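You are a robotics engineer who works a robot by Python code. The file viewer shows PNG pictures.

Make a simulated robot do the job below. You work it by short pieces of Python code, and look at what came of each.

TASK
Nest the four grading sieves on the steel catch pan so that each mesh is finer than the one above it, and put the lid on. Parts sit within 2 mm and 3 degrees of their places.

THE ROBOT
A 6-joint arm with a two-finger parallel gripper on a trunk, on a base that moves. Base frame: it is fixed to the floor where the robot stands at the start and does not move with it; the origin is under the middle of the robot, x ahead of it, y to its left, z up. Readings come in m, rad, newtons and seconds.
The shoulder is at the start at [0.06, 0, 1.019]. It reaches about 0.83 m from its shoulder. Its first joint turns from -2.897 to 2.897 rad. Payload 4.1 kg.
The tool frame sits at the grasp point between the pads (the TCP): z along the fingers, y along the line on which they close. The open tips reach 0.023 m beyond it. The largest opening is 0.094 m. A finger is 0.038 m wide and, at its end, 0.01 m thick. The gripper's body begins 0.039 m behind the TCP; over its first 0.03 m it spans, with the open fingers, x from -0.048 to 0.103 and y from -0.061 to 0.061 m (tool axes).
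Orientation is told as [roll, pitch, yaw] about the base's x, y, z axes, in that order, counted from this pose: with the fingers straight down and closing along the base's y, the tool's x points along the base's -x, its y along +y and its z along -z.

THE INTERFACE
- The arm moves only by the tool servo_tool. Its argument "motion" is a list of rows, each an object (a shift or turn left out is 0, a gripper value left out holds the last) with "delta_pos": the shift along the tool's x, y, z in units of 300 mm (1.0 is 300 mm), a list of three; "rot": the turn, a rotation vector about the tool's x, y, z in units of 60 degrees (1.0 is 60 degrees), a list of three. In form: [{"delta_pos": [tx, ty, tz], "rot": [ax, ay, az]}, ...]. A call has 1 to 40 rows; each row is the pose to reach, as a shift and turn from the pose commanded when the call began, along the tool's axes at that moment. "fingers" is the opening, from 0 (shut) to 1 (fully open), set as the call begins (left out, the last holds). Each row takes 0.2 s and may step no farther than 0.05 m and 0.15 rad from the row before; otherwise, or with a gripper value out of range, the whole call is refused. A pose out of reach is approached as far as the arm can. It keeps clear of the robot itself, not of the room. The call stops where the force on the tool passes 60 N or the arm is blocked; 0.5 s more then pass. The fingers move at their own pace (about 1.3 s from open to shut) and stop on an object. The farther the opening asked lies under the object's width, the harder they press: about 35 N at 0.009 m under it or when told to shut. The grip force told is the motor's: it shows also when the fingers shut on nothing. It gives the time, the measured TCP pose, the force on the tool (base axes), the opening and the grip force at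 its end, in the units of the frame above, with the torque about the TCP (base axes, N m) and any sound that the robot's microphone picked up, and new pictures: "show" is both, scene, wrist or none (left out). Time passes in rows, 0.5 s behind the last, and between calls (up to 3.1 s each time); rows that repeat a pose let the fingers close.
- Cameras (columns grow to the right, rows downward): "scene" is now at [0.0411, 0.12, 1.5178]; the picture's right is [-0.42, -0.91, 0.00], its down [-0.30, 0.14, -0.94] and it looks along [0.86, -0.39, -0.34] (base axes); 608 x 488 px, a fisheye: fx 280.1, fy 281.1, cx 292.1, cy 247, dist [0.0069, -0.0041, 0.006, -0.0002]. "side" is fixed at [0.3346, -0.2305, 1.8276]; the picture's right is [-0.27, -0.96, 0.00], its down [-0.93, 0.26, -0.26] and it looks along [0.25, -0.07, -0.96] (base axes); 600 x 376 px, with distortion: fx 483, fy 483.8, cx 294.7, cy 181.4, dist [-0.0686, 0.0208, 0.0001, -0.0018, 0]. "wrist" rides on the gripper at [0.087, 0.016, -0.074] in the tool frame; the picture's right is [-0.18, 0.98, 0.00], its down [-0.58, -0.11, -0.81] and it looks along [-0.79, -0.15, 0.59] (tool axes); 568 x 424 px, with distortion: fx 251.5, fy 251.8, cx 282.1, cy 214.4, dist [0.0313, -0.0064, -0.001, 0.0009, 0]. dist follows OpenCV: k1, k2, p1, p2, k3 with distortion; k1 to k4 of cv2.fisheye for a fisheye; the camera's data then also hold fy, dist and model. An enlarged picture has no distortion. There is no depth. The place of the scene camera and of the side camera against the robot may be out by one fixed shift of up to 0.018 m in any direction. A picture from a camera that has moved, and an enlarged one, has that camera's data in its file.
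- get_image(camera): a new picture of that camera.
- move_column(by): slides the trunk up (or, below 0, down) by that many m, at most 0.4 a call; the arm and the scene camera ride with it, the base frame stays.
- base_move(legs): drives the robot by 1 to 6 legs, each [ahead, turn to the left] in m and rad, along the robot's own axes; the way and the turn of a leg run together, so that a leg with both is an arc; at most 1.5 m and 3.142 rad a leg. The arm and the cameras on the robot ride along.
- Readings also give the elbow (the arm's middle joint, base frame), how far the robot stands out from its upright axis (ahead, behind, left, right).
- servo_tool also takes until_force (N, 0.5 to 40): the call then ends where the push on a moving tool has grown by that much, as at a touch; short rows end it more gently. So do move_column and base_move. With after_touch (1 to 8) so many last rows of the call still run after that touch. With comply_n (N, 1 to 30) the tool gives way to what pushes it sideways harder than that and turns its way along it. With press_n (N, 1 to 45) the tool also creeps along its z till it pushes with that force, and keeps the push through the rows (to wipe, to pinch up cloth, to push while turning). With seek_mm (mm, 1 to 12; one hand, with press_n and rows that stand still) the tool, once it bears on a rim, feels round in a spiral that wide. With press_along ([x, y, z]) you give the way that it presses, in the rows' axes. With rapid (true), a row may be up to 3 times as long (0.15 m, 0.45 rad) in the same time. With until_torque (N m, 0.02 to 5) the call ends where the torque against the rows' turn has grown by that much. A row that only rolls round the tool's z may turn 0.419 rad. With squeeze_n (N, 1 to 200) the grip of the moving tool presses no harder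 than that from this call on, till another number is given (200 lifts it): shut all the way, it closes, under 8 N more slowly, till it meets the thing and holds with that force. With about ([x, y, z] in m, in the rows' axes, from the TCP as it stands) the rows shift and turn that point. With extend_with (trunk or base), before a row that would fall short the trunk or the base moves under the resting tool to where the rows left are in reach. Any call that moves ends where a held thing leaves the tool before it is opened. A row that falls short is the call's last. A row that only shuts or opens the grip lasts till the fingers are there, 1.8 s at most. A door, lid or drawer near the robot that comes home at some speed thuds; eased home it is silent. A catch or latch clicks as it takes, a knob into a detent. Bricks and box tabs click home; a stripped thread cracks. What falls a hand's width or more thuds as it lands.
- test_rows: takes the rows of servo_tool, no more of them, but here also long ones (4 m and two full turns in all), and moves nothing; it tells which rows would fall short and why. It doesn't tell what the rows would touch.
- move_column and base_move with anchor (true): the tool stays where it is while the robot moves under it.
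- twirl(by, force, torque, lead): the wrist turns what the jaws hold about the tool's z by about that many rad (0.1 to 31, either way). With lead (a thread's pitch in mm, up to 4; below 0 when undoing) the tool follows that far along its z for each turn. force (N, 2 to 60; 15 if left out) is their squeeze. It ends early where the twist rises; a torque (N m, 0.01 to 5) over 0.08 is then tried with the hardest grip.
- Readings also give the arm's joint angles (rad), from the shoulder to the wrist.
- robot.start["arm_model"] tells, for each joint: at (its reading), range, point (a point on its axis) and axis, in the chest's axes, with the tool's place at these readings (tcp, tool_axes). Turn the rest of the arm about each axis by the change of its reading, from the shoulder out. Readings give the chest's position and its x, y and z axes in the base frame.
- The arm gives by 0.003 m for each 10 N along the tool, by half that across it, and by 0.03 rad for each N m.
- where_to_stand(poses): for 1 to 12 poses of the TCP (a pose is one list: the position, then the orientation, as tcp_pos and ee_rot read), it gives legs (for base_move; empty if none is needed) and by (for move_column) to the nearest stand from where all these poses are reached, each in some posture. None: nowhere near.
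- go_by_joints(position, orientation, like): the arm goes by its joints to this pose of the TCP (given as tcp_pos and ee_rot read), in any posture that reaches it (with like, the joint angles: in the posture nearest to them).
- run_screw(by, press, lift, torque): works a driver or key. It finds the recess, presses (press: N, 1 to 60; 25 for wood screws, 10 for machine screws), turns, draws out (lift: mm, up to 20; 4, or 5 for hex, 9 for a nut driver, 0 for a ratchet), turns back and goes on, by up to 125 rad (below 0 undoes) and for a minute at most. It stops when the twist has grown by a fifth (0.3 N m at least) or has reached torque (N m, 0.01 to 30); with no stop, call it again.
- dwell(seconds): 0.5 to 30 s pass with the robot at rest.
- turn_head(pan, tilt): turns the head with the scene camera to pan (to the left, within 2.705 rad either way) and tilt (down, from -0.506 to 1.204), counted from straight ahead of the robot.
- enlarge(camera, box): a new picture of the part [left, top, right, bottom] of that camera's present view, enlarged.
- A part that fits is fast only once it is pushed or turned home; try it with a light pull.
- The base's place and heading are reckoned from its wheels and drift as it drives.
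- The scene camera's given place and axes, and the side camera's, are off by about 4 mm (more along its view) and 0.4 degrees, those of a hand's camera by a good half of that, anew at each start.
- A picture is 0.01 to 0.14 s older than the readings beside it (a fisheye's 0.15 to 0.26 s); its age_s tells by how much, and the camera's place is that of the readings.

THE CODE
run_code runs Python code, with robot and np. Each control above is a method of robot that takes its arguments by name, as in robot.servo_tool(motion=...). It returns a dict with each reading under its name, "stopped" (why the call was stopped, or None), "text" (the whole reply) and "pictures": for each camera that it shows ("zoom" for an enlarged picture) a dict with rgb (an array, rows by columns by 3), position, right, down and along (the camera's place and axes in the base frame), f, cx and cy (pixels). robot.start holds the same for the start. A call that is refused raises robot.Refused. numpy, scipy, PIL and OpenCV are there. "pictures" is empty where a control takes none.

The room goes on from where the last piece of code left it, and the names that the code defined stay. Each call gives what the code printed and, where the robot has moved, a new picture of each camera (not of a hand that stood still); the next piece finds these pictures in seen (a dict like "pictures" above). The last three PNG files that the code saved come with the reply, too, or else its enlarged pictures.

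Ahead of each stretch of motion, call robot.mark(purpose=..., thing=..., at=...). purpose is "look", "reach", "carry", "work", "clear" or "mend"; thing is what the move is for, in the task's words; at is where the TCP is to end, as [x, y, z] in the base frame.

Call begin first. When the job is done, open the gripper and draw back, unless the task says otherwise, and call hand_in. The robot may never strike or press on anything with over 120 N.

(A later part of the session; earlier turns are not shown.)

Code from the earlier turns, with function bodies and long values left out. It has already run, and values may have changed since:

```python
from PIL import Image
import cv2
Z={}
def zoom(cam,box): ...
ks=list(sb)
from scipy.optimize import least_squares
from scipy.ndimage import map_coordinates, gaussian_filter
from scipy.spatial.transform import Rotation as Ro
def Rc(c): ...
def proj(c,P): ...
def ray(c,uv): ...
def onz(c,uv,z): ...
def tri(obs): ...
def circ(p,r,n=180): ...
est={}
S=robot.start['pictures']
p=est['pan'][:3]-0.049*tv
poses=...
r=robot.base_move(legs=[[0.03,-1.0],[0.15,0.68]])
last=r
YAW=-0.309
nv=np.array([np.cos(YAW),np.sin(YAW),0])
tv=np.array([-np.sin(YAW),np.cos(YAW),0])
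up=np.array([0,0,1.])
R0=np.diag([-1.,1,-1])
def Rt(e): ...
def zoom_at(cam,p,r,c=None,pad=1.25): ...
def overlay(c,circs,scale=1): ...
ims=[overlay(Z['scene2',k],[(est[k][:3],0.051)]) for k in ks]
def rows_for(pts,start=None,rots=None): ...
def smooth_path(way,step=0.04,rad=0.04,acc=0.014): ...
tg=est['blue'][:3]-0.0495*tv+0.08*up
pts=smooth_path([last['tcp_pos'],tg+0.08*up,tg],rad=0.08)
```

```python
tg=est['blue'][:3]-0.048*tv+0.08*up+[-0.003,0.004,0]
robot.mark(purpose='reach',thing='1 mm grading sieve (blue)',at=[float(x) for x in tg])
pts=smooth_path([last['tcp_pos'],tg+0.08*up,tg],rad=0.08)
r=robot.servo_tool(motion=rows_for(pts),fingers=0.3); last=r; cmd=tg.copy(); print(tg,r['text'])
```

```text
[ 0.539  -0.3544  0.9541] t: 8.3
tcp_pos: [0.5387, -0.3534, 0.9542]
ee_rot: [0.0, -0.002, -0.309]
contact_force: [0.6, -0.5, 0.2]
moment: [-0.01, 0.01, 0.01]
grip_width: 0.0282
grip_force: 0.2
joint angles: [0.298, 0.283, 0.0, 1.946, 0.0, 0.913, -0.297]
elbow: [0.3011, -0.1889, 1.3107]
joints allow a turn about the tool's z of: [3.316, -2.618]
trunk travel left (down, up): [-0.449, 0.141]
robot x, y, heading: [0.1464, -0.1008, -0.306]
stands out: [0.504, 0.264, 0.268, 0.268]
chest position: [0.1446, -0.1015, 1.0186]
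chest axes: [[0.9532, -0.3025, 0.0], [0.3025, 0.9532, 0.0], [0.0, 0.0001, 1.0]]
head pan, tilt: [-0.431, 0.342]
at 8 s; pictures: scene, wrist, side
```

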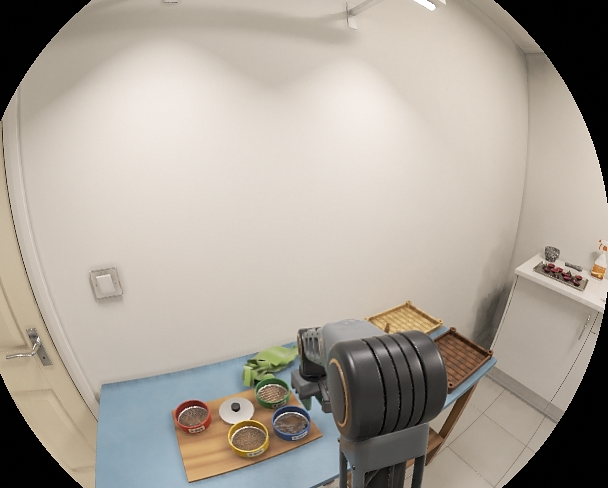

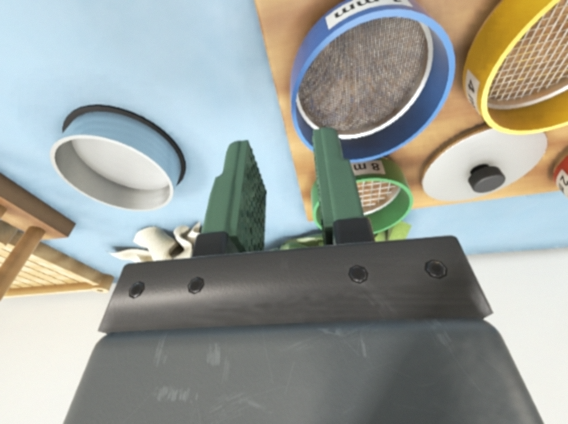

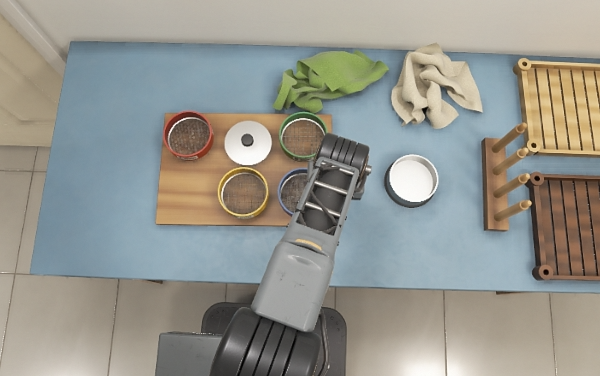

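```python
from scipy.optimize import minimize
W2=seen['wrist']
Z['w2','blue']=zoom('wrist',[275,0,470,175]); Z['w2','pan']=zoom('wrist',[40,95,200,220]); Z['w2','green']=zoom('wrist',[300,145,425,245]); Z['w2','lid']=zoom('wrist',[410,115,560,215]);Z['w2','yellow']=zoom('wrist',[455,0,568,145])
def ring(x,r,a):
    # x: centre (3) + optional tilt (2)
    P=np.c_[r*np.cos(a),r*np.sin(a),0*a]
    if len(x)>3: P=P@Ro.from_rotvec([x[3],x[4],0]).as_matrix().T
    return P+np.array(x[:3])
def gmag(c,s):
    im=c['rgb'].astype(float)
    return np.sqrt(sum(gaussian_filter(im[...,i],s,order=(0,1))**2+gaussian_filter(im[...,i],s,order=(1,0))**2 for i in range(3)))
def edges(c,x,r,w=4,n=180,thr=2.0,arc=None):
    a=np.linspace(0,2*np.pi,n,endpoint=False) if arc is None else np.linspace(arc[0],arc[1],n)
    u=proj(c,ring(x,r,a)); t=proj(c,ring(x,r,a+1e-3))-u; t/=np.linalg.norm(t,axis=1)[:,None]; nn=np.c_[-t[:,1],t[:,0]]
    im=gaussian_filter(c['rgb'].astype(float),(0.8,0.8,0)); H,W=im.shape[:2]
    s=np.arange(-w,w+.01,0.25); Q=u[:,None]+nn[:,None]*s[None,:,None]
    v=np.stack([map_coordinates(im[...,i],[Q[...,1],Q[...,0]],order=3,mode='nearest') for i in range(3)],-1)
    g=np.linalg.norm(np.gradient(v,0.25,axis=1),axis=2); j=g.argmax(1)
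    ok=(j>0)&(j<len(s)-1)&(g.max(1)>thr)&(u[:,0]>w)&(u[:,0]<W-w-1)&(u[:,1]>w)&(u[:,1]<H-w-1)
    return Q[np.arange(n),j][ok]
def pxres(c,x,r,E):
    N=np.array([0,0,1.]); R=np.eye(3)
    if len(x)>3: R=Ro.from_rotvec([x[3],x[4],0]).as_matrix(); N=R[:,2]
    d=ray(c,E); P=c['position']+d*(((np.array(x[:3])-c['position'])@N)/(d@N))[:,None]; L=(P-x[:3])@R
    a=np.arctan2(L[:,1],L[:,0]); u=proj(c,ring(x,r,a)); t=proj(c,ring(x,r,a+1e-3))-u; t/=np.linalg.norm(t,axis=1)[:,None]
    return ((E-u)*np.c_[-t[:,1],t[:,0]]).sum(1)
def coarse(c,x0,radii,span=0.012,zspan=0.012):
    a=np.linspace(0,2*np.pi,90,endpoint=False); G=np.minimum(gmag(c,1.0),12); best=[]
    def sc(x,Gs): 
        u=np.vstack([proj(c,ring(x,r,a)) for r in radii]); return -map_coordinates(Gs,[u[:,1],u[:,0]],order=1).mean()
    G3=gaussian_filter(G,3); G1=gaussian_filter(G,0.8)
    for dx in np.arange(-span,span+1e-6,0.002):
        for dy in np.arange(-span,span+1e-6,0.002):
            for dz in np.arange(-zspan,zspan+1e-6,0.003):
                x=np.array(x0[:3])+[dx,dy,dz]; best.append((sc(x,G3),tuple(x)))
    best.sort(); out=[]
    for _,x in best[:8]:
        x=np.array(x); s=minimize(sc,x,args=(G1,),method='Nelder-Mead',options={'initial_simplex':np.vstack([x,x+0.001*np.eye(3)]),'xatol':2e-5}); out.append((s.fun,tuple(s.x)))
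    return np.array(min(out)[1])
E={}
for key in [('side',k) for k in ks]+[('w2','blue'),('w2','pan'),('w2','green'),('w2','yellow'),('w2','lid'),('w1','pan'),('w1','yellow'),('w1','blue')]+[('scene2',k) for k in ks]:
    c=Z[key]; radii=[0.05,0.047] if key[1]!='lid' else [0.05]
    x=coarse(c,est[key[1]][:3]+[-0.004,0.004,0.008],radii)
    for it in range(2):
        ee=[edges(c,x,r,w=3) for r in radii]
        s=least_squares(lambda y:np.concatenate([pxres(c,y[:3],r,e) for r,e in zip([0.05,y[3]],ee)]),np.r_[x,0.047],loss='cauchy',f_scale=0.5,x_scale=0.001); x=s.x[:3]; radii=[0.05,s.x[3]][:len(radii)]
    E[key]=(x,ee); print(key,s.x,len(s.fun),np.median(np.abs(s.fun)).round(2))
ims=[overlay(Z[k],[(E[k][0],0.05),(E[k][0],0.047)]) for k in [('w2','blue'),('w2','pan'),('w2','green'),('w2','yellow'),('w2','lid'),('w1','pan')]]
Image.fromarray(np.vstack([np.hstack(ims[:3]),np.hstack(ims[3:])])).save('a.png')
```

```text
('side', 'red') [ 0.7343 -0.1143  0.8689  0.0473] 289 0.87
('side', 'lid') [ 0.6984 -0.228   0.8573  0.047 ] 180 0.24
('side', 'green') [ 0.6706 -0.3422  0.8963  0.047 ] 354 0.01
('side', 'yellow') [ 0.5871 -0.1935  0.8964  0.0469] 358 0.01
('side', 'blue') [ 0.5536 -0.3084  0.8969  0.047 ] 352 0.01
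('side', 'pan') [ 0.5271 -0.5378  0.8359  0.0484] 225 0.98
('w2', 'blue') [ 0.5663 -0.3086  0.8755  0.0472] 236 0.68
('w2', 'pan') [ 0.5425 -0.5347  0.8589  0.0469] 357 0.25
('w2', 'green') [ 0.6875 -0.3403  0.8707  0.047 ] 234 0.24
('w2', 'yellow') [ 0.6034 -0.1917  0.8707  0.0469] 159 0.23
('w2', 'lid') [ 0.7116 -0.225   0.8428  0.047 ] 158 0.27
('w1', 'pan') [ 0.5359 -0.5387  0.8598  0.0469] 355 0.24
('w1', 'yellow') [ 0.5957 -0.1962  0.8717  0.0468] 323 0.24
('w1', 'blue') [ 0.5648 -0.3107  0.8707  0.0468] 195 0.17
('scene2', 'red') [ 0.7331 -0.1016  0.883   0.047 ] 355 0.48
('scene2', 'lid') [ 0.695  -0.2199  0.851   0.047 ] 168 0.25
('scene2', 'green') [ 0.6685 -0.3324  0.8849  0.047 ] 350 0.27
('scene2', 'yellow') [ 0.5828 -0.1841  0.8854  0.047 ] 356 0.26
('scene2', 'blue') [ 0.551  -0.2996  0.8859  0.047 ] 353 0.25
('scene2', 'pan') [ 0.5238 -0.5267  0.8758  0.047 ] 348 0.25
at 8 s; pictures: a.png
```

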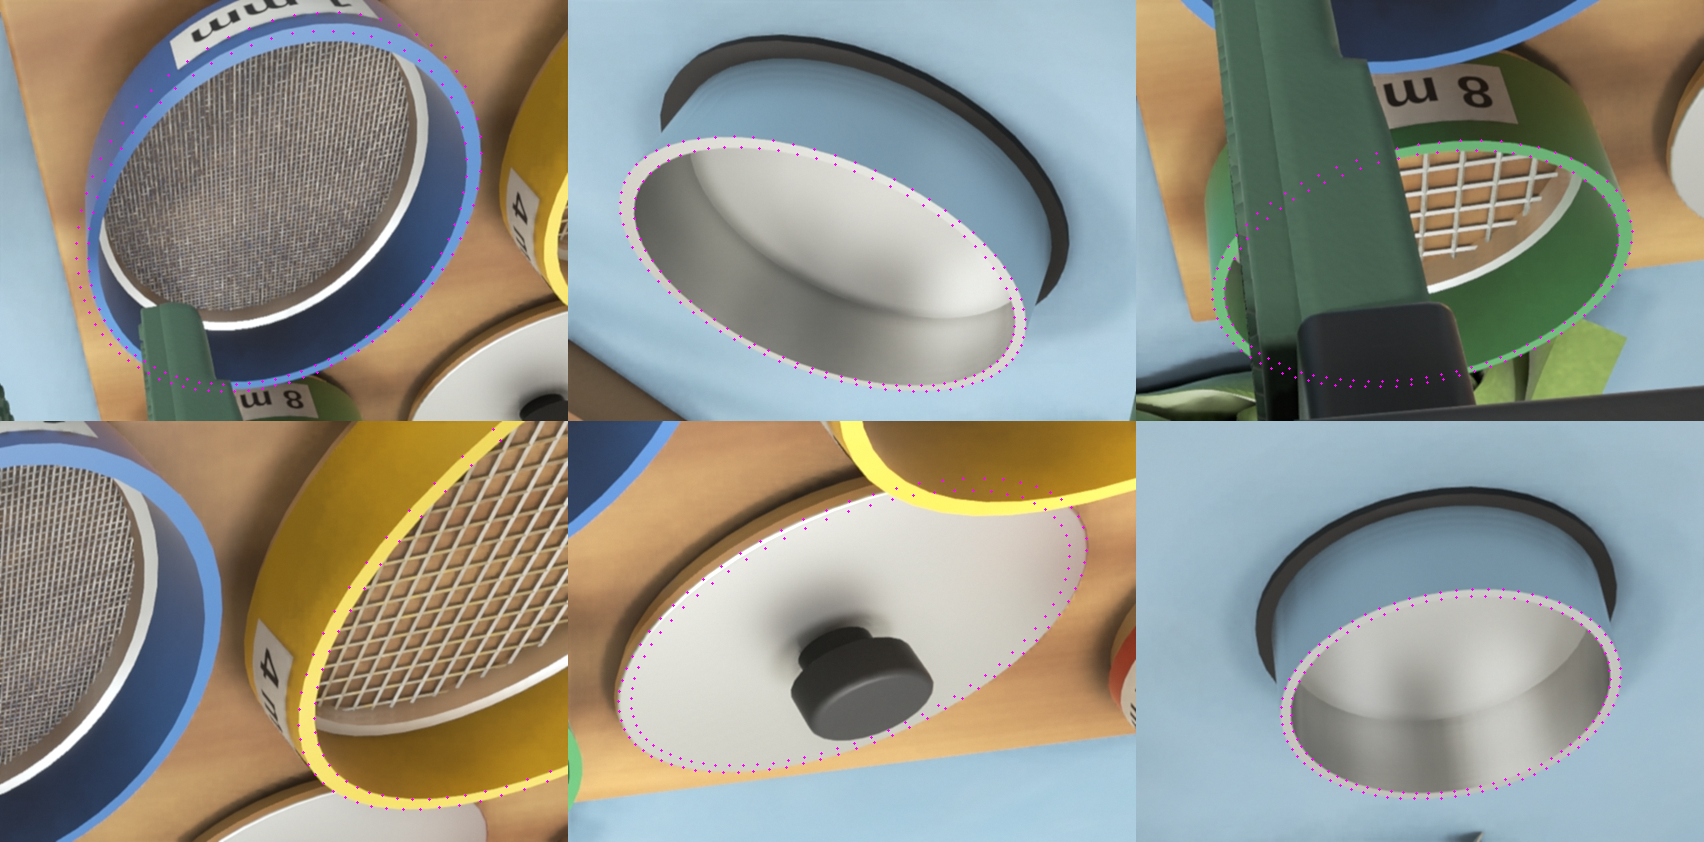

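```python
def fit1(c,x0,radii=(0.05,0.047),span=0.006,zspan=0.006,w=3,tilt=False,do_coarse=True):
    x=coarse(c,x0,radii,span,zspan) if do_coarse else np.array(x0,float)
    if tilt and len(x)==3: x=np.r_[x,0,0]
    for it in range(3):
        ee=[edges(c,x,r,w=w) for r in radii]
        s=least_squares(lambda y:np.concatenate([pxres(c,y,r,e) for r,e in zip(radii,ee)]),x,loss='cauchy',f_scale=0.5,x_scale=0.001); x=s.x
    return x,ee,(len(s.fun),float(np.median(np.abs(s.fun)).round(2)))
for key,x0 in [(('w2','blue'),[0.570,-0.3065,0.8707]),(('side','red'),[0.737,-0.112,0.896]),(('side','pan'),[0.524,-0.534,0.886])]:
    x,ee,q=fit1(Z[key],x0); E[key]=(x,ee); print(key,x,q)
for key in [('w2','blue'),('w2','pan'),('w1','pan')]:
    print(key,fit1(Z[key],E[key][0],tilt=True,do_coarse=False)[::2])
F=zoom('wrist',[200,110,380,260]); 
T=np.array(last['tcp_pos']);R=Rt(last['ee_rot'])
im=cv2.resize(np.ascontiguousarray(F['rgb']),None,fx=2,fy=2,interpolation=cv2.INTER_CUBIC)
for sy in (-1,1):
    for sx in (-1,0,1):
        for yy in (0.0141,0.0241):
            for zz in (0.023,0):
                u=proj(F,T+R@[sx*0.019,sy*yy,zz])[0]; cv2.circle(im,(int(u[0]*2+.5),int(u[1]*2+.5)),2,(255,0,255) if zz else (255,255,0),-1)
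Image.fromarray(im).save('a.png')
Image.fromarray(overlay(Z['w2','blue'],[(E['w2','blue'][0],0.05),(E['w2','blue'][0],0.047),(E['w2','blue'][0]-0.03*up,0.047)],2)).save('b.png')
print(R.T@(F['position']-T))
G=zoom('scene',[270,350,345,430]); Image.fromarray(G['rgb']).save('c.png')
```

```text
('w2', 'blue') [ 0.5746 -0.3056  0.8663] (265, 0.76)
('side', 'red') [ 0.7375 -0.1123  0.8955] (350, 0.01)
('side', 'pan') [ 0.5245 -0.5352  0.8847] (357, 0.01)
('w2', 'blue') (array([ 0.5737, -0.3052,  0.8676, -0.0336,  0.003 ]), (270, 0.5))
('w2', 'pan') (array([ 0.5425, -0.5345,  0.8591,  0.0019,  0.0044]), (358, 0.01))
('w1', 'pan') (array([ 0.5353, -0.5386,  0.8603,  0.0008,  0.004 ]), (358, 0.01))
[ 0.0854  0.0155 -0.0752]
at 8 s; pictures: a.png, b.png, c.png
```

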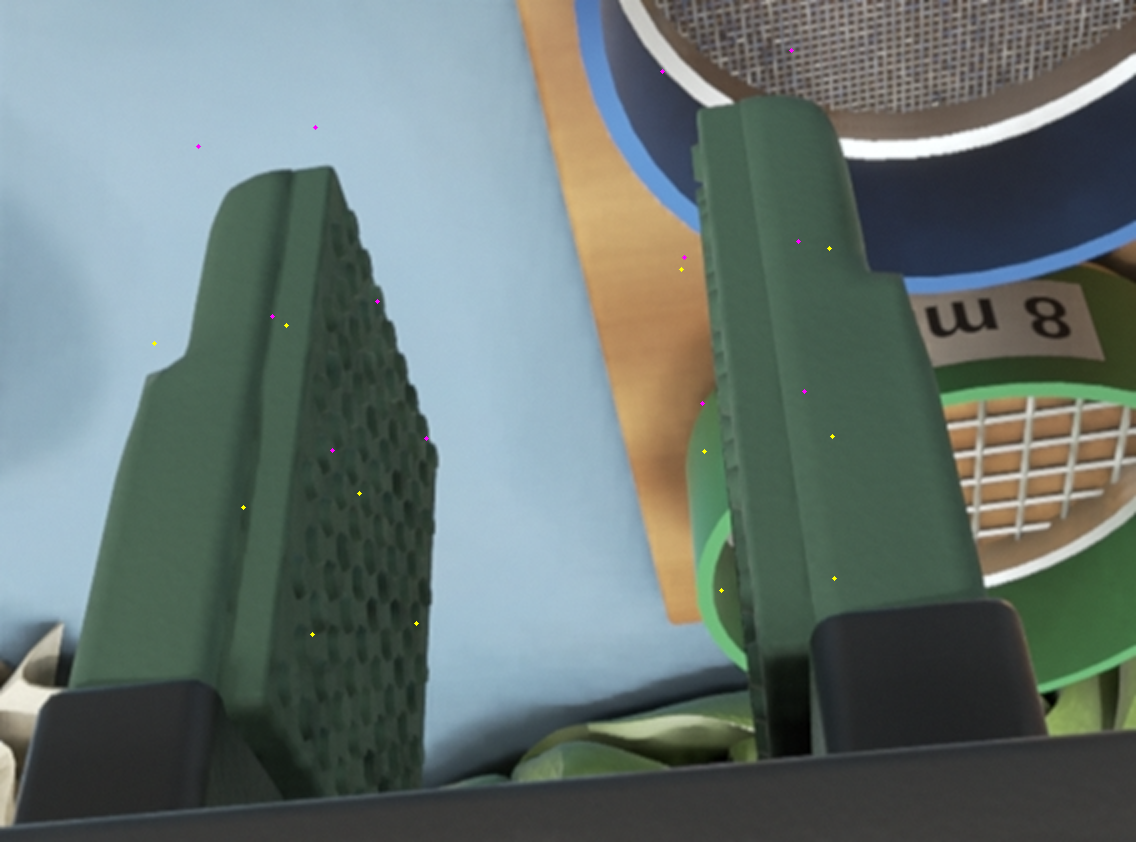

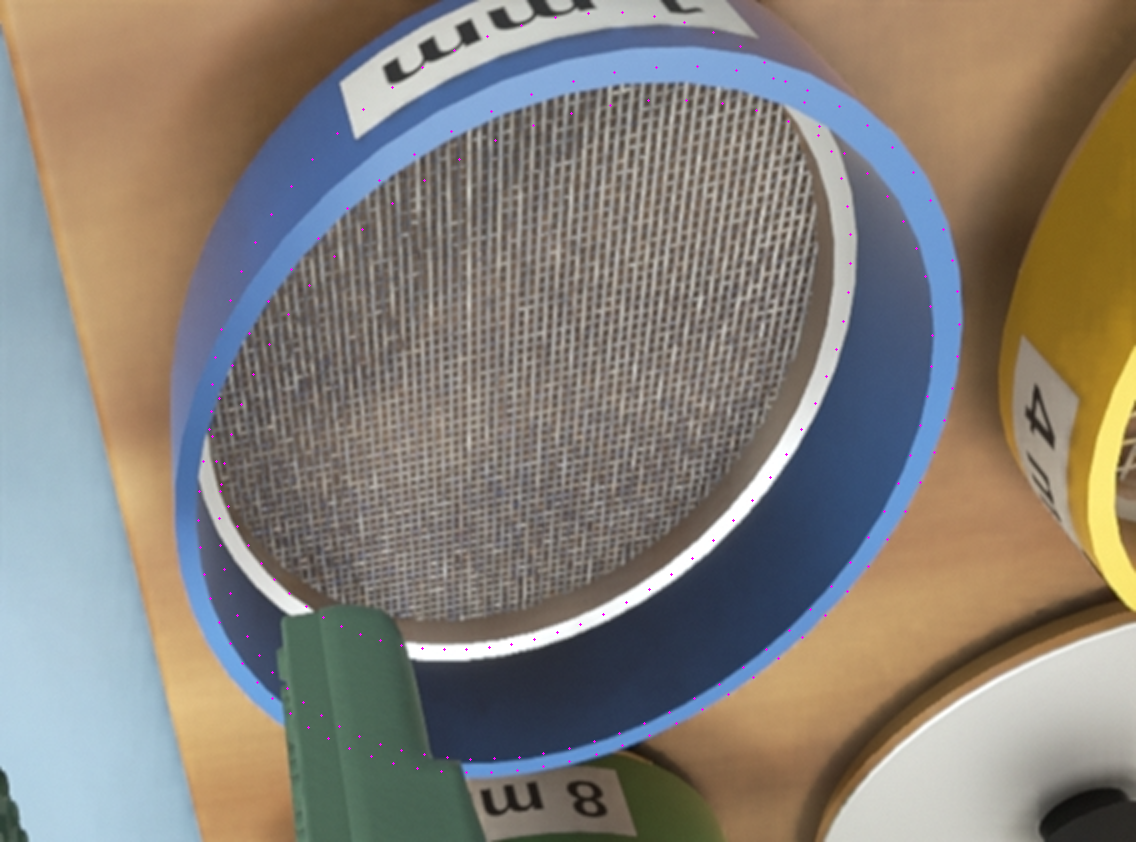

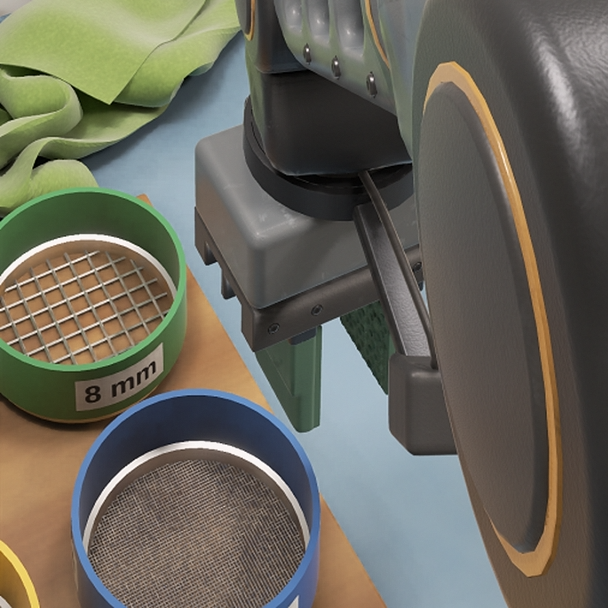

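```python
def refine(c,x0,radii=(0.05,0.047),ws=(7,4,3),tilt=False,arc=None):
    x=np.array(x0,float)
    if tilt and len(x)==3: x=np.r_[x,0,0]
    for w in ws:
        ee=[edges(c,x,r,w=w,arc=arc) for r in radii]
        s=least_squares(lambda y:np.concatenate([pxres(c,y,r,e) for r,e in zip(radii,ee)]),x,loss='cauchy',f_scale=w/5,x_scale=0.001); x=s.x
    return x,ee,(len(s.fun),float(np.median(np.abs(s.fun)).round(2)))
x0=E['w2','yellow'][0]+E['side','blue'][0]-E['side','yellow'][0]
x,ee,q=refine(Z['w2','blue'],x0); print(x0,x,q); E['w2','blue']=(x,ee)
print(refine(Z['w2','blue'],x,tilt=True)[::2])
def tool_bp(c,uv,axis,val,T,R):
    d=ray(c,uv)@R; o=R.T@(c['position']-T); return o+d*((val-o[axis])/d[:,axis])[:,None]
print(tool_bp(F,np.array([(332,167),(300,400),(272,700),(437,455),(432,600),(420,785)])/2,1,-0.0141+0.0017,T,R))
print('near corners',tool_bp(F,np.array([(332,167),(698,110),(292,170),(740,102)])/2,2,0.022,T,R))
# bundle: wrist cam error (tool axes), side cam pose, radius, positions
TW={'w1':(np.array([0.1654,-0.49,1.1384]),Rt([0,0,-0.309])),'w2':(T.copy(),R.copy())}
def adj(c,dp,dr):
    c=dict(c); M=Ro.from_rotvec(dr).as_matrix(); c['position']=c['position']+dp
    for k in ('right','down','along'): c[k]=M@c[k]
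    return c
def bundle(keys,verbose=True):
    def unpack(y):
        P={k:np.r_[y[2*i:2*i+2],y[12] if k not in('pan','lid') else (y[13] if k=='pan' else y[14])] for i,k in enumerate(ks)}
        return P,y[15],y[16:22],y[22:28],y[28:34]
    def f(y):
        P,sc,w,sd,s2=unpack(y); o=[]
        for key in keys:
            c=Z[key]
            if key[0] in TW: Rr=TW[key[0]][1]; c=adj(c,Rr@w[:3],Rr@w[3:])
            elif key[0]=='side': c=adj(c,sd[:3],sd[3:])
            else: c=adj(c,s2[:3],s2[3:])
            for r,e in zip((0.05,0.047),E[key][1]): o.append(0.3*pxres(c,P[key[1]],r*sc,e[::3]))
        o+=[(w[:3]-[0,-0.0017,0])/[0.002,0.0004,0.002]*.3,w[3:]/0.004*.3,sd[:3]/0.02*.3,sd[3:]/0.01*.3,s2[:3]/0.02*.3,s2[3:]/0.01*.3]
        return np.concatenate(o)
    y0=np.r_[np.concatenate([E['side',k][0][:2]+[0.0168,0.001] for k in ks]),0.8707,0.859,0.843,1,np.zeros(6),0.0168,0.001,-0.0257,0,0,0,0.0195,-0.008,-0.015,0,0,0]
    s=least_squares(f,y0,loss='soft_l1',f_scale=0.3,x_scale=0.001); print(np.median(np.abs(s.fun))/0.3)
    return unpack(s.x)
B=bundle(list(E)); print(B)
```

```text
[ 0.5699 -0.3065  0.8712] [ 0.5703 -0.3072  0.8712] (331, 0.26)
(array([ 0.5702, -0.3072,  0.8713,  0.0036,  0.0059]), (332, 0.25))
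[[ 0.0184 -0.0124  0.0182]
 [ 0.0188 -0.0124 -0.0076]
 [ 0.0172 -0.0124 -0.0306]
 [-0.0174 -0.0124  0.0191]
 [-0.0181 -0.0124  0.0018]
 [-0.0171 -0.0124 -0.018 ]]
near corners [[ 0.0157 -0.0135  0.022 ]
 [ 0.0156  0.0166  0.022 ]
 [ 0.016  -0.0169  0.022 ]
 [ 0.0158  0.0199  0.022 ]]
0.26664778663331595
({'red': array([ 0.7574, -0.1057,  0.8693]), 'lid': array([ 0.7147, -0.224 ,  0.8422]), 'green': array([ 0.6921, -0.341 ,  0.8693]), 'yellow': array([ 0.6049, -0.1904,  0.8693]), 'blue': array([ 0.5724, -0.308 ,  0.8693]), 'pan': array([ 0.5454, -0.5395,  0.8571])}, np.float64(1.019485076247565), array([ 0.0005, -0.0017, -0.0003, -0.0016, -0.0065, -0.0054]), array([ 0.0082, -0.0021, -0.0099,  0.0014, -0.0054,  0.0122]), array([ 0.009 , -0.0075, -0.0055,  0.0062, -0.0084,  0.0023]))
at 8 s; pictures: none, as the robot has not moved
```

```python
def go(way,fingers=None,rad=0.04,step=0.04,acc=0.014,**kw):
    global last,cmd
    pts=smooth_path([cmd]+list(way),step=step,rad=rad,acc=acc)
    if fingers is not None: kw['fingers']=fingers
    r=robot.servo_tool(motion=rows_cmd(pts),**kw); last=r
    cmd=np.array(way[-1],float) if not r['stopped'] else np.array(r['tcp_pos'])
    brief(r); return r
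RC=Rt([0,0,YAW])
def rows_cmd(pts): return [{'delta_pos':[float(x) for x in RC.T@(np.array(p)-cmd)/0.3]} for p in pts]
def brief(r): print('cmd',cmd,{k:r[k] for k in ('t','stopped','tcp_pos','ee_rot','contact_force','moment','grip_width','grip_force')},[l for l in r['text'].split('\n') if 'sound' in l or 'heard' in l or 'mean' in l])
def mark(p,t,a): robot.mark(purpose=p,thing=t,at=[float(x) for x in a])
g=np.array([0.5713,-0.3085,0.8712])-0.047*tv
mark('reach','1 mm grading sieve (blue)',g)
go([g+0.045*up,g],rad=0.02,step=0.03,acc=0.01)
```

```text
cmd [ 0.557  -0.3533  0.8712] {'t': 9.9, 'stopped': None, 'tcp_pos': [0.5585, -0.3529, 0.8721], 'ee_rot': [-0.002, -0.002, -0.309], 'contact_force': [0.5, -0.1, -0.9], 'moment': [-0.02, 0.01, -0.03], 'grip_width': 0.0282, 'grip_force': 0.0} []
at 10 s; pictures: scene, wrist, side
```

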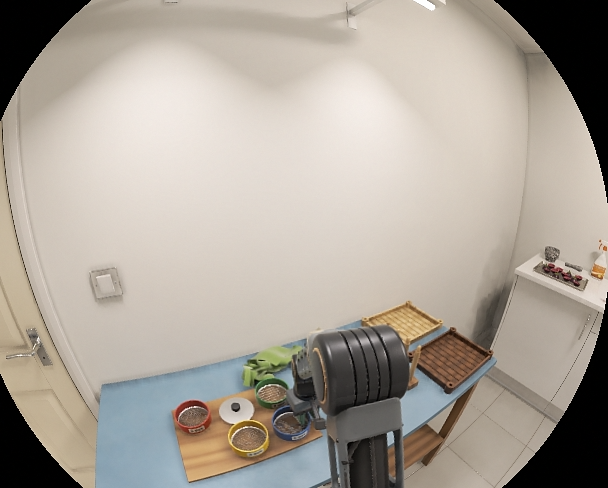

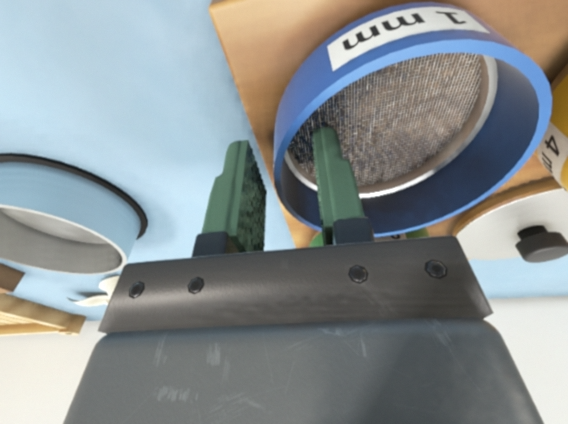

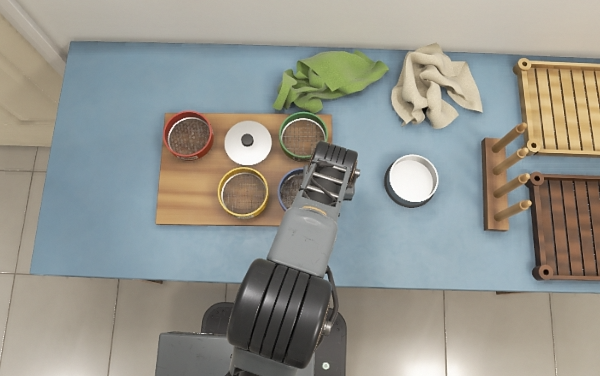

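```python
CAMP=R.T@(F['position']-T); CAMR=Rc(F)@R   # camera axes in tool frame (rows)
def tool_of(c):
    Rr=Rc(c).T@CAMR; U,_,V=np.linalg.svd(Rr); Rr=U@V
    return c['position']-Rr@CAMP,Rr
HB=[262,5,566,245]
Z['w3','blue']=zoom('wrist',HB); Z['w3','pan']=zoom('wrist',[0,145,160,285])
TW['w3']=tool_of(Z['w3','blue']); print(TW['w3'])
for k in ('blue','pan'):
    x,ee,q=refine(Z['w3',k],E['w2',k][0],ws=(7,5,4,3)); E['w3',k]=(x,ee); print(k,x,q,E['w2',k][0],refine(Z['w3',k],x,tilt=True,ws=(3,3))[::2])
print('in tool',TW['w3'][1].T@(E['w3','blue'][0]-TW['w3'][0]))
Image.fromarray(np.hstack([overlay(Z['w3',k],[(E['w3',k][0],0.05),(E['w3',k][0],0.047)],1.5) for k in ('blue','pan')])).save('a.png')
B=bundle([k for k in E if k[0]!='w1']); print(B)
```

```text
(array([ 0.557 , -0.3508,  0.8704]), array([[-0.9526,  0.3042,  0.0025],
       [ 0.3042,  0.9526, -0.0019],
       [-0.003 , -0.001 , -1.    ]]))
blue [ 0.5704 -0.3057  0.8687] (321, 0.27) [ 0.5703 -0.3072  0.8712] (array([ 0.5702, -0.3057,  0.8688,  0.0025,  0.005 ]), (322, 0.24))
pan [ 0.5368 -0.5242  0.8628] (128, 0.98) [ 0.5425 -0.5347  0.8589] (array([ 0.5363, -0.5232,  0.8634, -0.0035,  0.0059]), (126, 1.03))
in tool [0.0011 0.0471 0.0017]
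0.3265385885831534
({'red': array([ 0.7415, -0.0862,  0.8668]), 'lid': array([ 0.7073, -0.2073,  0.8387]), 'green': array([ 0.6925, -0.3256,  0.8668]), 'yellow': array([ 0.5955, -0.1809,  0.8668]), 'blue': array([ 0.5709, -0.3007,  0.8668]), 'pan': array([ 0.5592, -0.5336,  0.856 ])}, np.float64(1.0193408634244472), array([-0.0001, -0.0017,  0.0003,  0.002 ,  0.0024, -0.0735]), array([ 0.0084, -0.0091, -0.0092,  0.0006,  0.0017,  0.0795]), array([-0.0099, -0.0212, -0.0066,  0.0035, -0.0045,  0.0687]))
at 10 s; pictures: a.png
```

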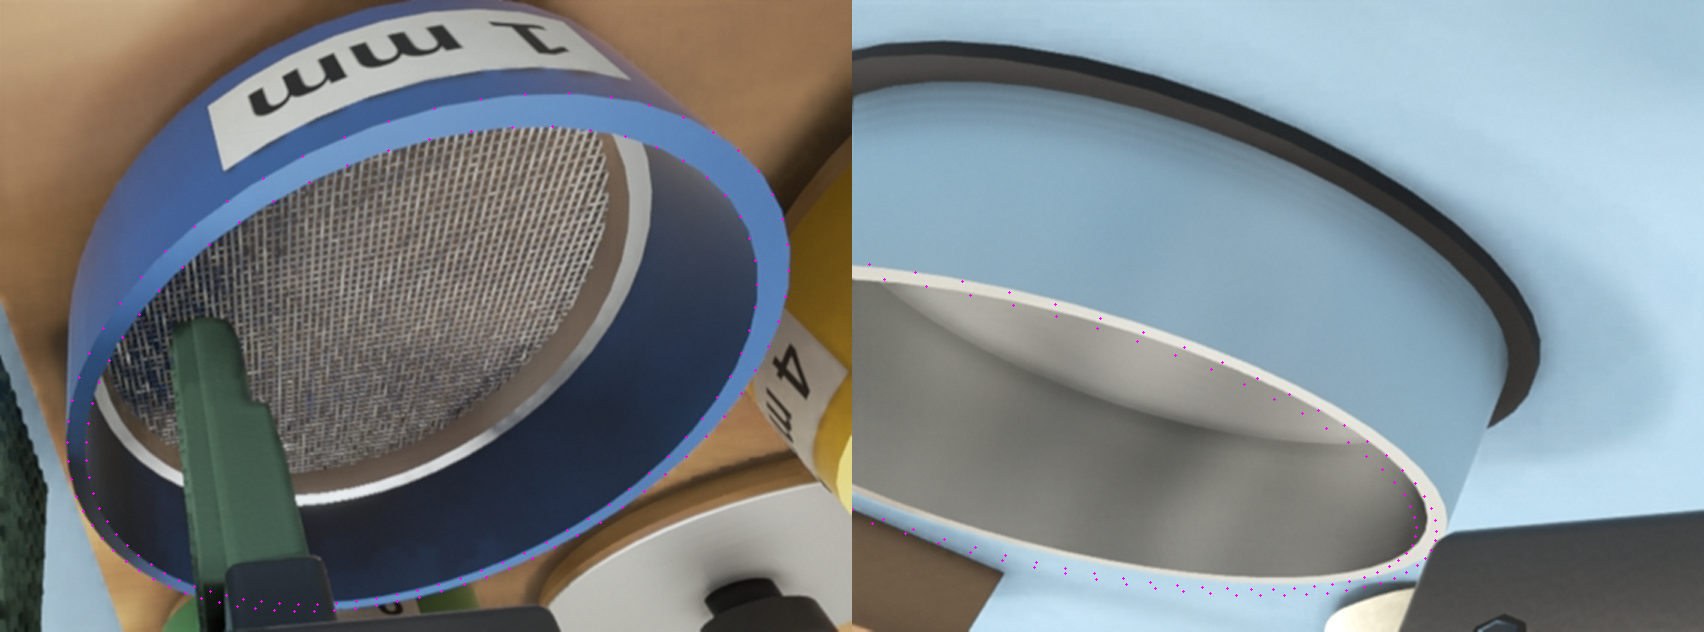

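```python
mark('reach','1 mm grading sieve (blue)',cmd)
r=robot.servo_tool(motion=[{}],fingers=0); last=r; brief(r)
print(robot.get_image(camera='wrist')['text'])
def inhand(x0=None):
    c=zoom('wrist',HB); Tt,Rr=tool_of(c)
    x0=np.array([0.0011,0.0475,0.0017]) if x0 is None else x0
    x,ee,q=refine(c,Tt+Rr@x0,ws=(9,7,5,4,3,3),tilt=True)
    N=Rr.T@Ro.from_rotvec([x[3],x[4],0]).as_matrix()[:,2]
    print('in tool',Rr.T@(x[:3]-Tt),'normal',N,q,'world',x)
    return c,x,Rr.T@(x[:3]-Tt)
c,x,h=inhand()
Image.fromarray(overlay(c,[(x[:3],0.05),(x[:3],0.047)],1.5)).save('a.png')
```

```text
cmd [ 0.557  -0.3533  0.8712] {'t': 10.9, 'stopped': None, 'tcp_pos': [0.5583, -0.3529, 0.872], 'ee_rot': [0.0, -0.002, -0.309], 'contact_force': [0.6, -0.2, 1.1], 'moment': [0.02, -0.03, 0.0], 'grip_width': 0.0054, 'grip_force': 34.5} ['mean force: [0.14, 0.12, 0.13]']
taken
in tool [0.0019 0.0474 0.0006] normal [ 0.007  -0.0163 -0.9998] (250, 0.3) world [ 0.5695 -0.3052  0.8696  0.012  -0.0148]
at 11 s; pictures: scene, wrist, side, a.png
```

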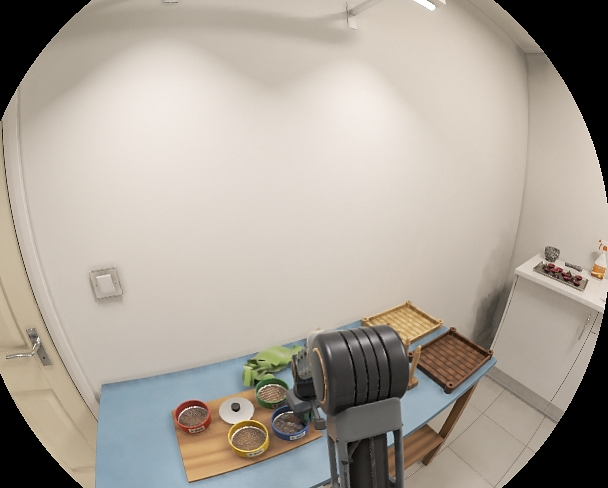

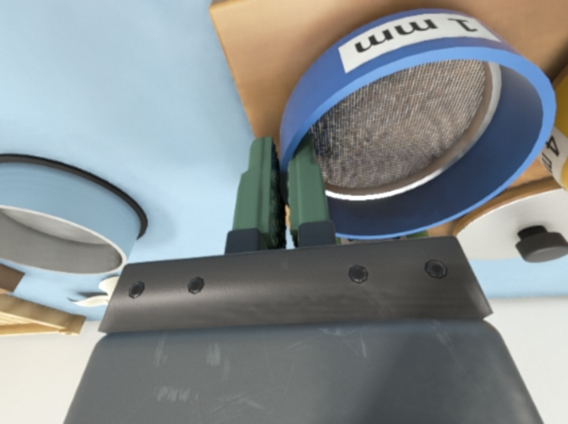

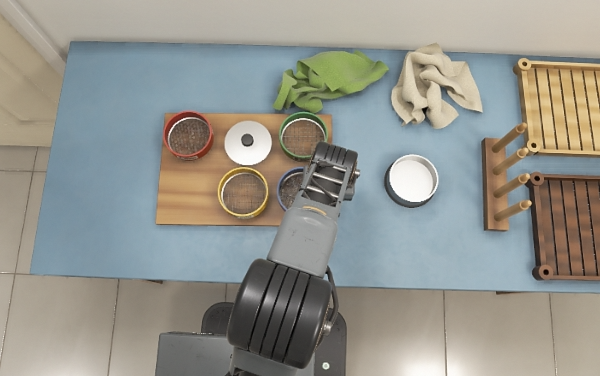

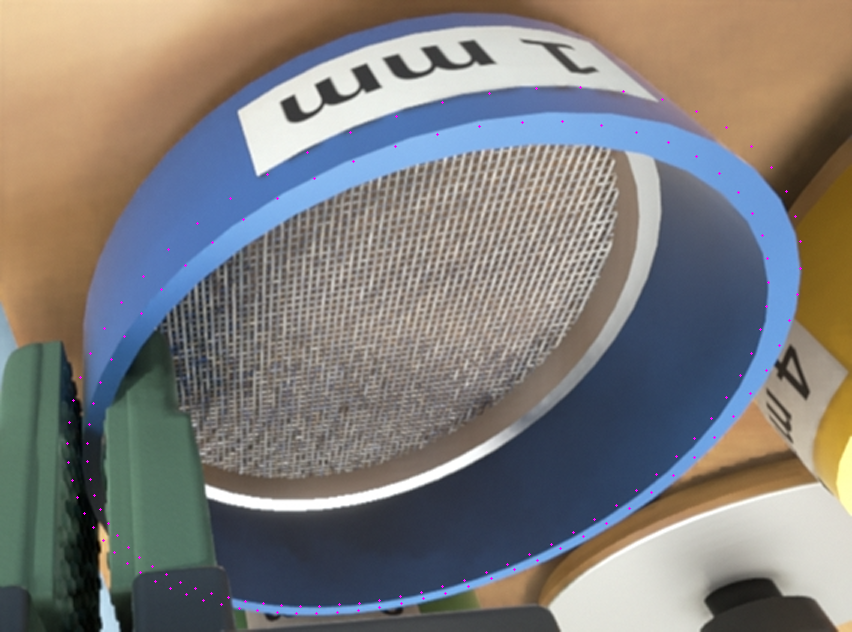

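```python
import itertools
_pc={}
def edges(c,x,r,w=4,n=180,thr=2.0,arc=None):
    a=np.linspace(0,2*np.pi,n,endpoint=False) if arc is None else np.linspace(arc[0],arc[1],n)
    u=proj(c,ring(x,r,a)); t=proj(c,ring(x,r,a+1e-3))-u; t/=np.linalg.norm(t,axis=1)[:,None]; nn=np.c_[-t[:,1],t[:,0]]
    if '_g' not in c:
        im=c['rgb'].astype(float); c['_g']=[(gaussian_filter(im[...,i],1.0,order=(0,1)),gaussian_filter(im[...,i],1.0,order=(1,0))) for i in range(3)]
    H,W=c['rgb'].shape[:2]
    s=np.arange(-w,w+.01,0.5); Q=u[:,None]+nn[:,None]*s[None,:,None]; co=[Q[...,1],Q[...,0]]
    g=np.sqrt(sum((map_coordinates(gx,co,order=1)*nn[:,:1]+map_coordinates(gy,co,order=1)*nn[:,1:])**2 for gx,gy in c['_g']))
    j=g.argmax(1); ok=(j>1)&(j<len(s)-2)&(g.max(1)>thr)&(u[:,0]>w)&(u[:,0]<W-w-1)&(u[:,1]>w)&(u[:,1]<H-w-1)
    j=np.clip(j,2,len(s)-3); I=np.arange(n); l,m,h_=g[I,j-2],g[I,j],g[I,j+2]; off=np.clip(0.5*(l-h_)/np.minimum(l-2*m+h_,-1e-6),-1,1)
    return (u+nn*(s[j]+off)[:,None])[ok]
def multi(c,x0,radii=(0.05,0.047),d=0.002,dz=(0,),tilt=True,arc=None,grid=(-1,0,1)):
    out=[]
    for dx,dy,z in itertools.product(grid,grid,dz):
        try:
            x=np.array(x0,float); x[:3]+=[dx*d,dy*d,z]
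            x,ee,q=refine(c,x,radii,ws=(7,5),arc=arc)
            x,ee,q=refine(c,x,radii,ws=(5,3,3),tilt=tilt,arc=arc)
            n=sum((np.abs(pxres(c,x,r,e))<0.5).sum() for r,e in zip(radii,ee)); out.append((n,x,ee,q))
        except Exception as ex: pass
    out.sort(key=lambda o:-o[0]); return out[0][1],out[0][2],(int(out[0][0]),)+out[0][3]
def inhand(x0=None,c=None):
    c=c or zoom('wrist',HB); Tt,Rr=tool_of(c)
    x0=np.array([0.0,0.049,0.0017]) if x0 is None else x0
    x,ee,q=multi(c,Tt+Rr@x0,dz=(-0.001,0.001))
    N=Rr.T@Ro.from_rotvec([x[3],x[4],0]).as_matrix()[:,2]
    print('in tool',Rr.T@(x[:3]-Tt),'normal',N,q,'world',x,'tool',Tt)
    return c,x,Rr.T@(x[:3]-Tt)
def overlay(c,circs,scale=1):
    im=cv2.resize(np.ascontiguousarray(c['rgb']),None,fx=scale,fy=scale,interpolation=cv2.INTER_CUBIC)
    for p,r in circs:
        for u in proj(c,ring(p,r,np.linspace(0,2*np.pi,90))):
            if np.all(np.abs(u)<5000): cv2.circle(im,tuple(int(round((x+.5)*scale-.5)) for x in u),1,(255,0,255),-1)
    return im
c,x,h=inhand()
Image.fromarray(overlay(c,[(x,0.05),(x,0.047),(x-[0,0,0.032,0,0],0.05)],1.5)).save('a.png')
```

```text
in tool [-0.0009  0.0491  0.0014] normal [-0.0091 -0.0003 -1.    ] (272, 311, 0.27) world [ 0.5726 -0.3044  0.8688  0.0017  0.0055] tool [ 0.5569 -0.3509  0.8702]
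at 11 s; pictures: a.png
```

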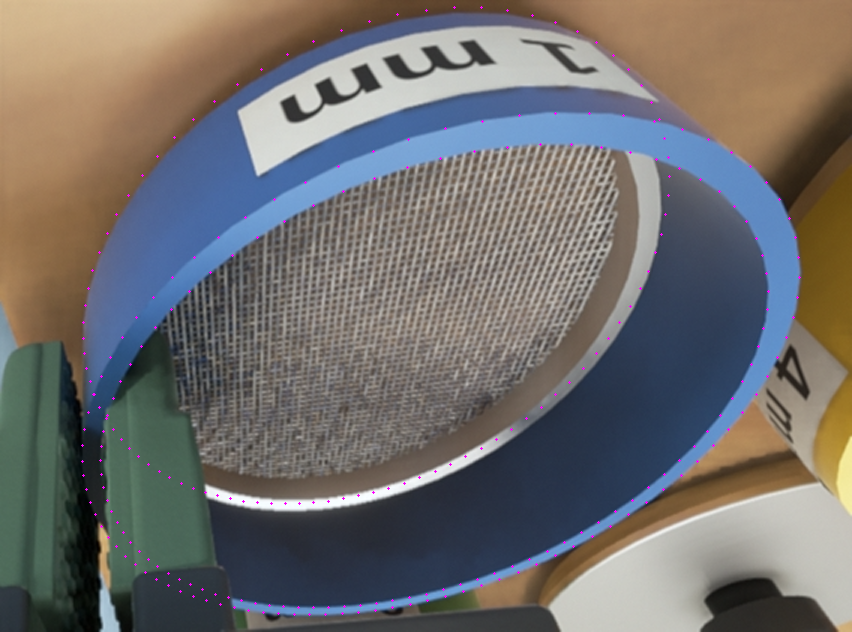

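```python
g_blue=cmd.copy()
hv=np.array([0.5273,-0.5861,0.916])
mark('carry','1 mm grading sieve (blue)',[0.5273,-0.5861,0.890])
go([np.r_[cmd[:2],0.94],np.r_[hv[:2],0.94],hv],rad=[0.045,0.03],step=0.035,acc=0.01)
```

```text
cmd [ 0.5273 -0.5861  0.916 ] {'t': 13.8, 'stopped': None, 'tcp_pos': [0.5274, -0.5862, 0.9165], 'ee_rot': [-0.002, -0.002, -0.309], 'contact_force': [-0.2, 0.8, -0.9], 'moment': [-0.02, 0.02, -0.02], 'grip_width': 0.0055, 'grip_force': 35.3} []
at 14 s; pictures: scene, wrist, side
```

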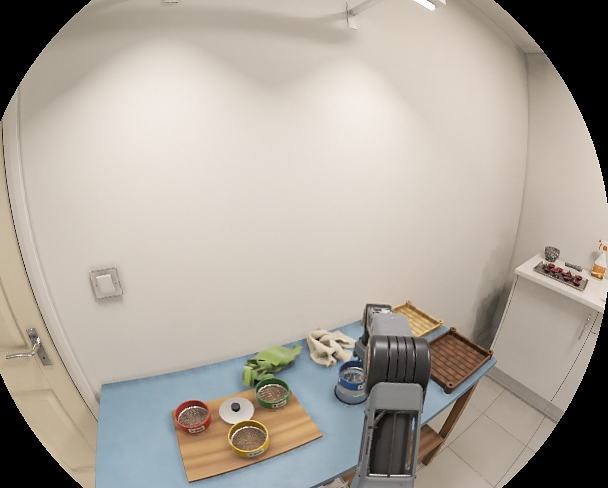

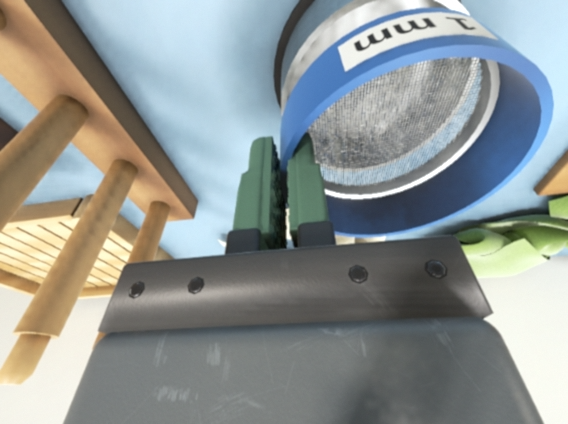

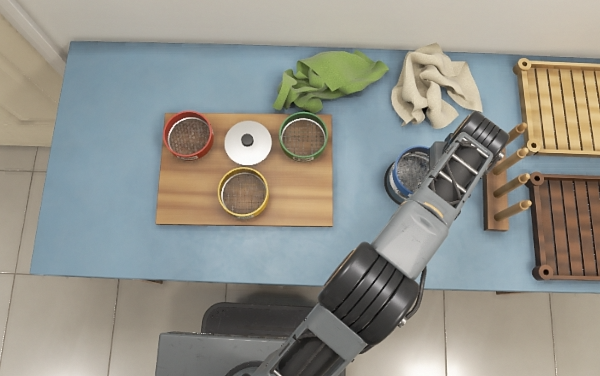

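```python
HB=[262,0,566,240]
c,x,h=inhand(h)
xp=np.r_[x[:2],0.8575]
cs=zoom('side',[362,140,462,204]); cc=zoom('scene',[328,356,378,406])
Image.fromarray(overlay(c,[(x,0.05),(x,0.047),(xp,0.05),(xp,0.047)],2)).save('a.png')
xs,ee,q=multi(cs,E['side','pan'][0]+0.056*up,tilt=False,dz=(-0.003,0,0.003)); print('side',xs-E['side','pan'][0],q)
xc,ee,q=multi(cc,E['scene2','pan'][0]+0.056*up,tilt=False,dz=(-0.003,0,0.003)); print('scene',xc-E['scene2','pan'][0],q, cc['position']-Z['scene2','pan']['position'])
Image.fromarray(overlay(cs,[(xs,0.05),(E['side','pan'][0],0.05)],2)).save('b.png')
Image.fromarray(overlay(cc,[(xc,0.05),(E['scene2','pan'][0],0.05)],1.5)).save('c.png')
```

```text
in tool [-0.0009  0.0493  0.0026] normal [-0.0066  0.0035 -1.    ] (253, 283, 0.12) world [ 0.5435 -0.5379  0.9117 -0.0031  0.0047] tool [ 0.5276 -0.5845  0.9143]
side [-0.0009  0.0004  0.0568] (160, 199, 0.14)
scene [0.0012 0.001  0.055 ] (146, 249, 0.44) [ 0.0003 -0.0001  0.    ]
at 14 s; pictures: a.png, b.png, c.png
```

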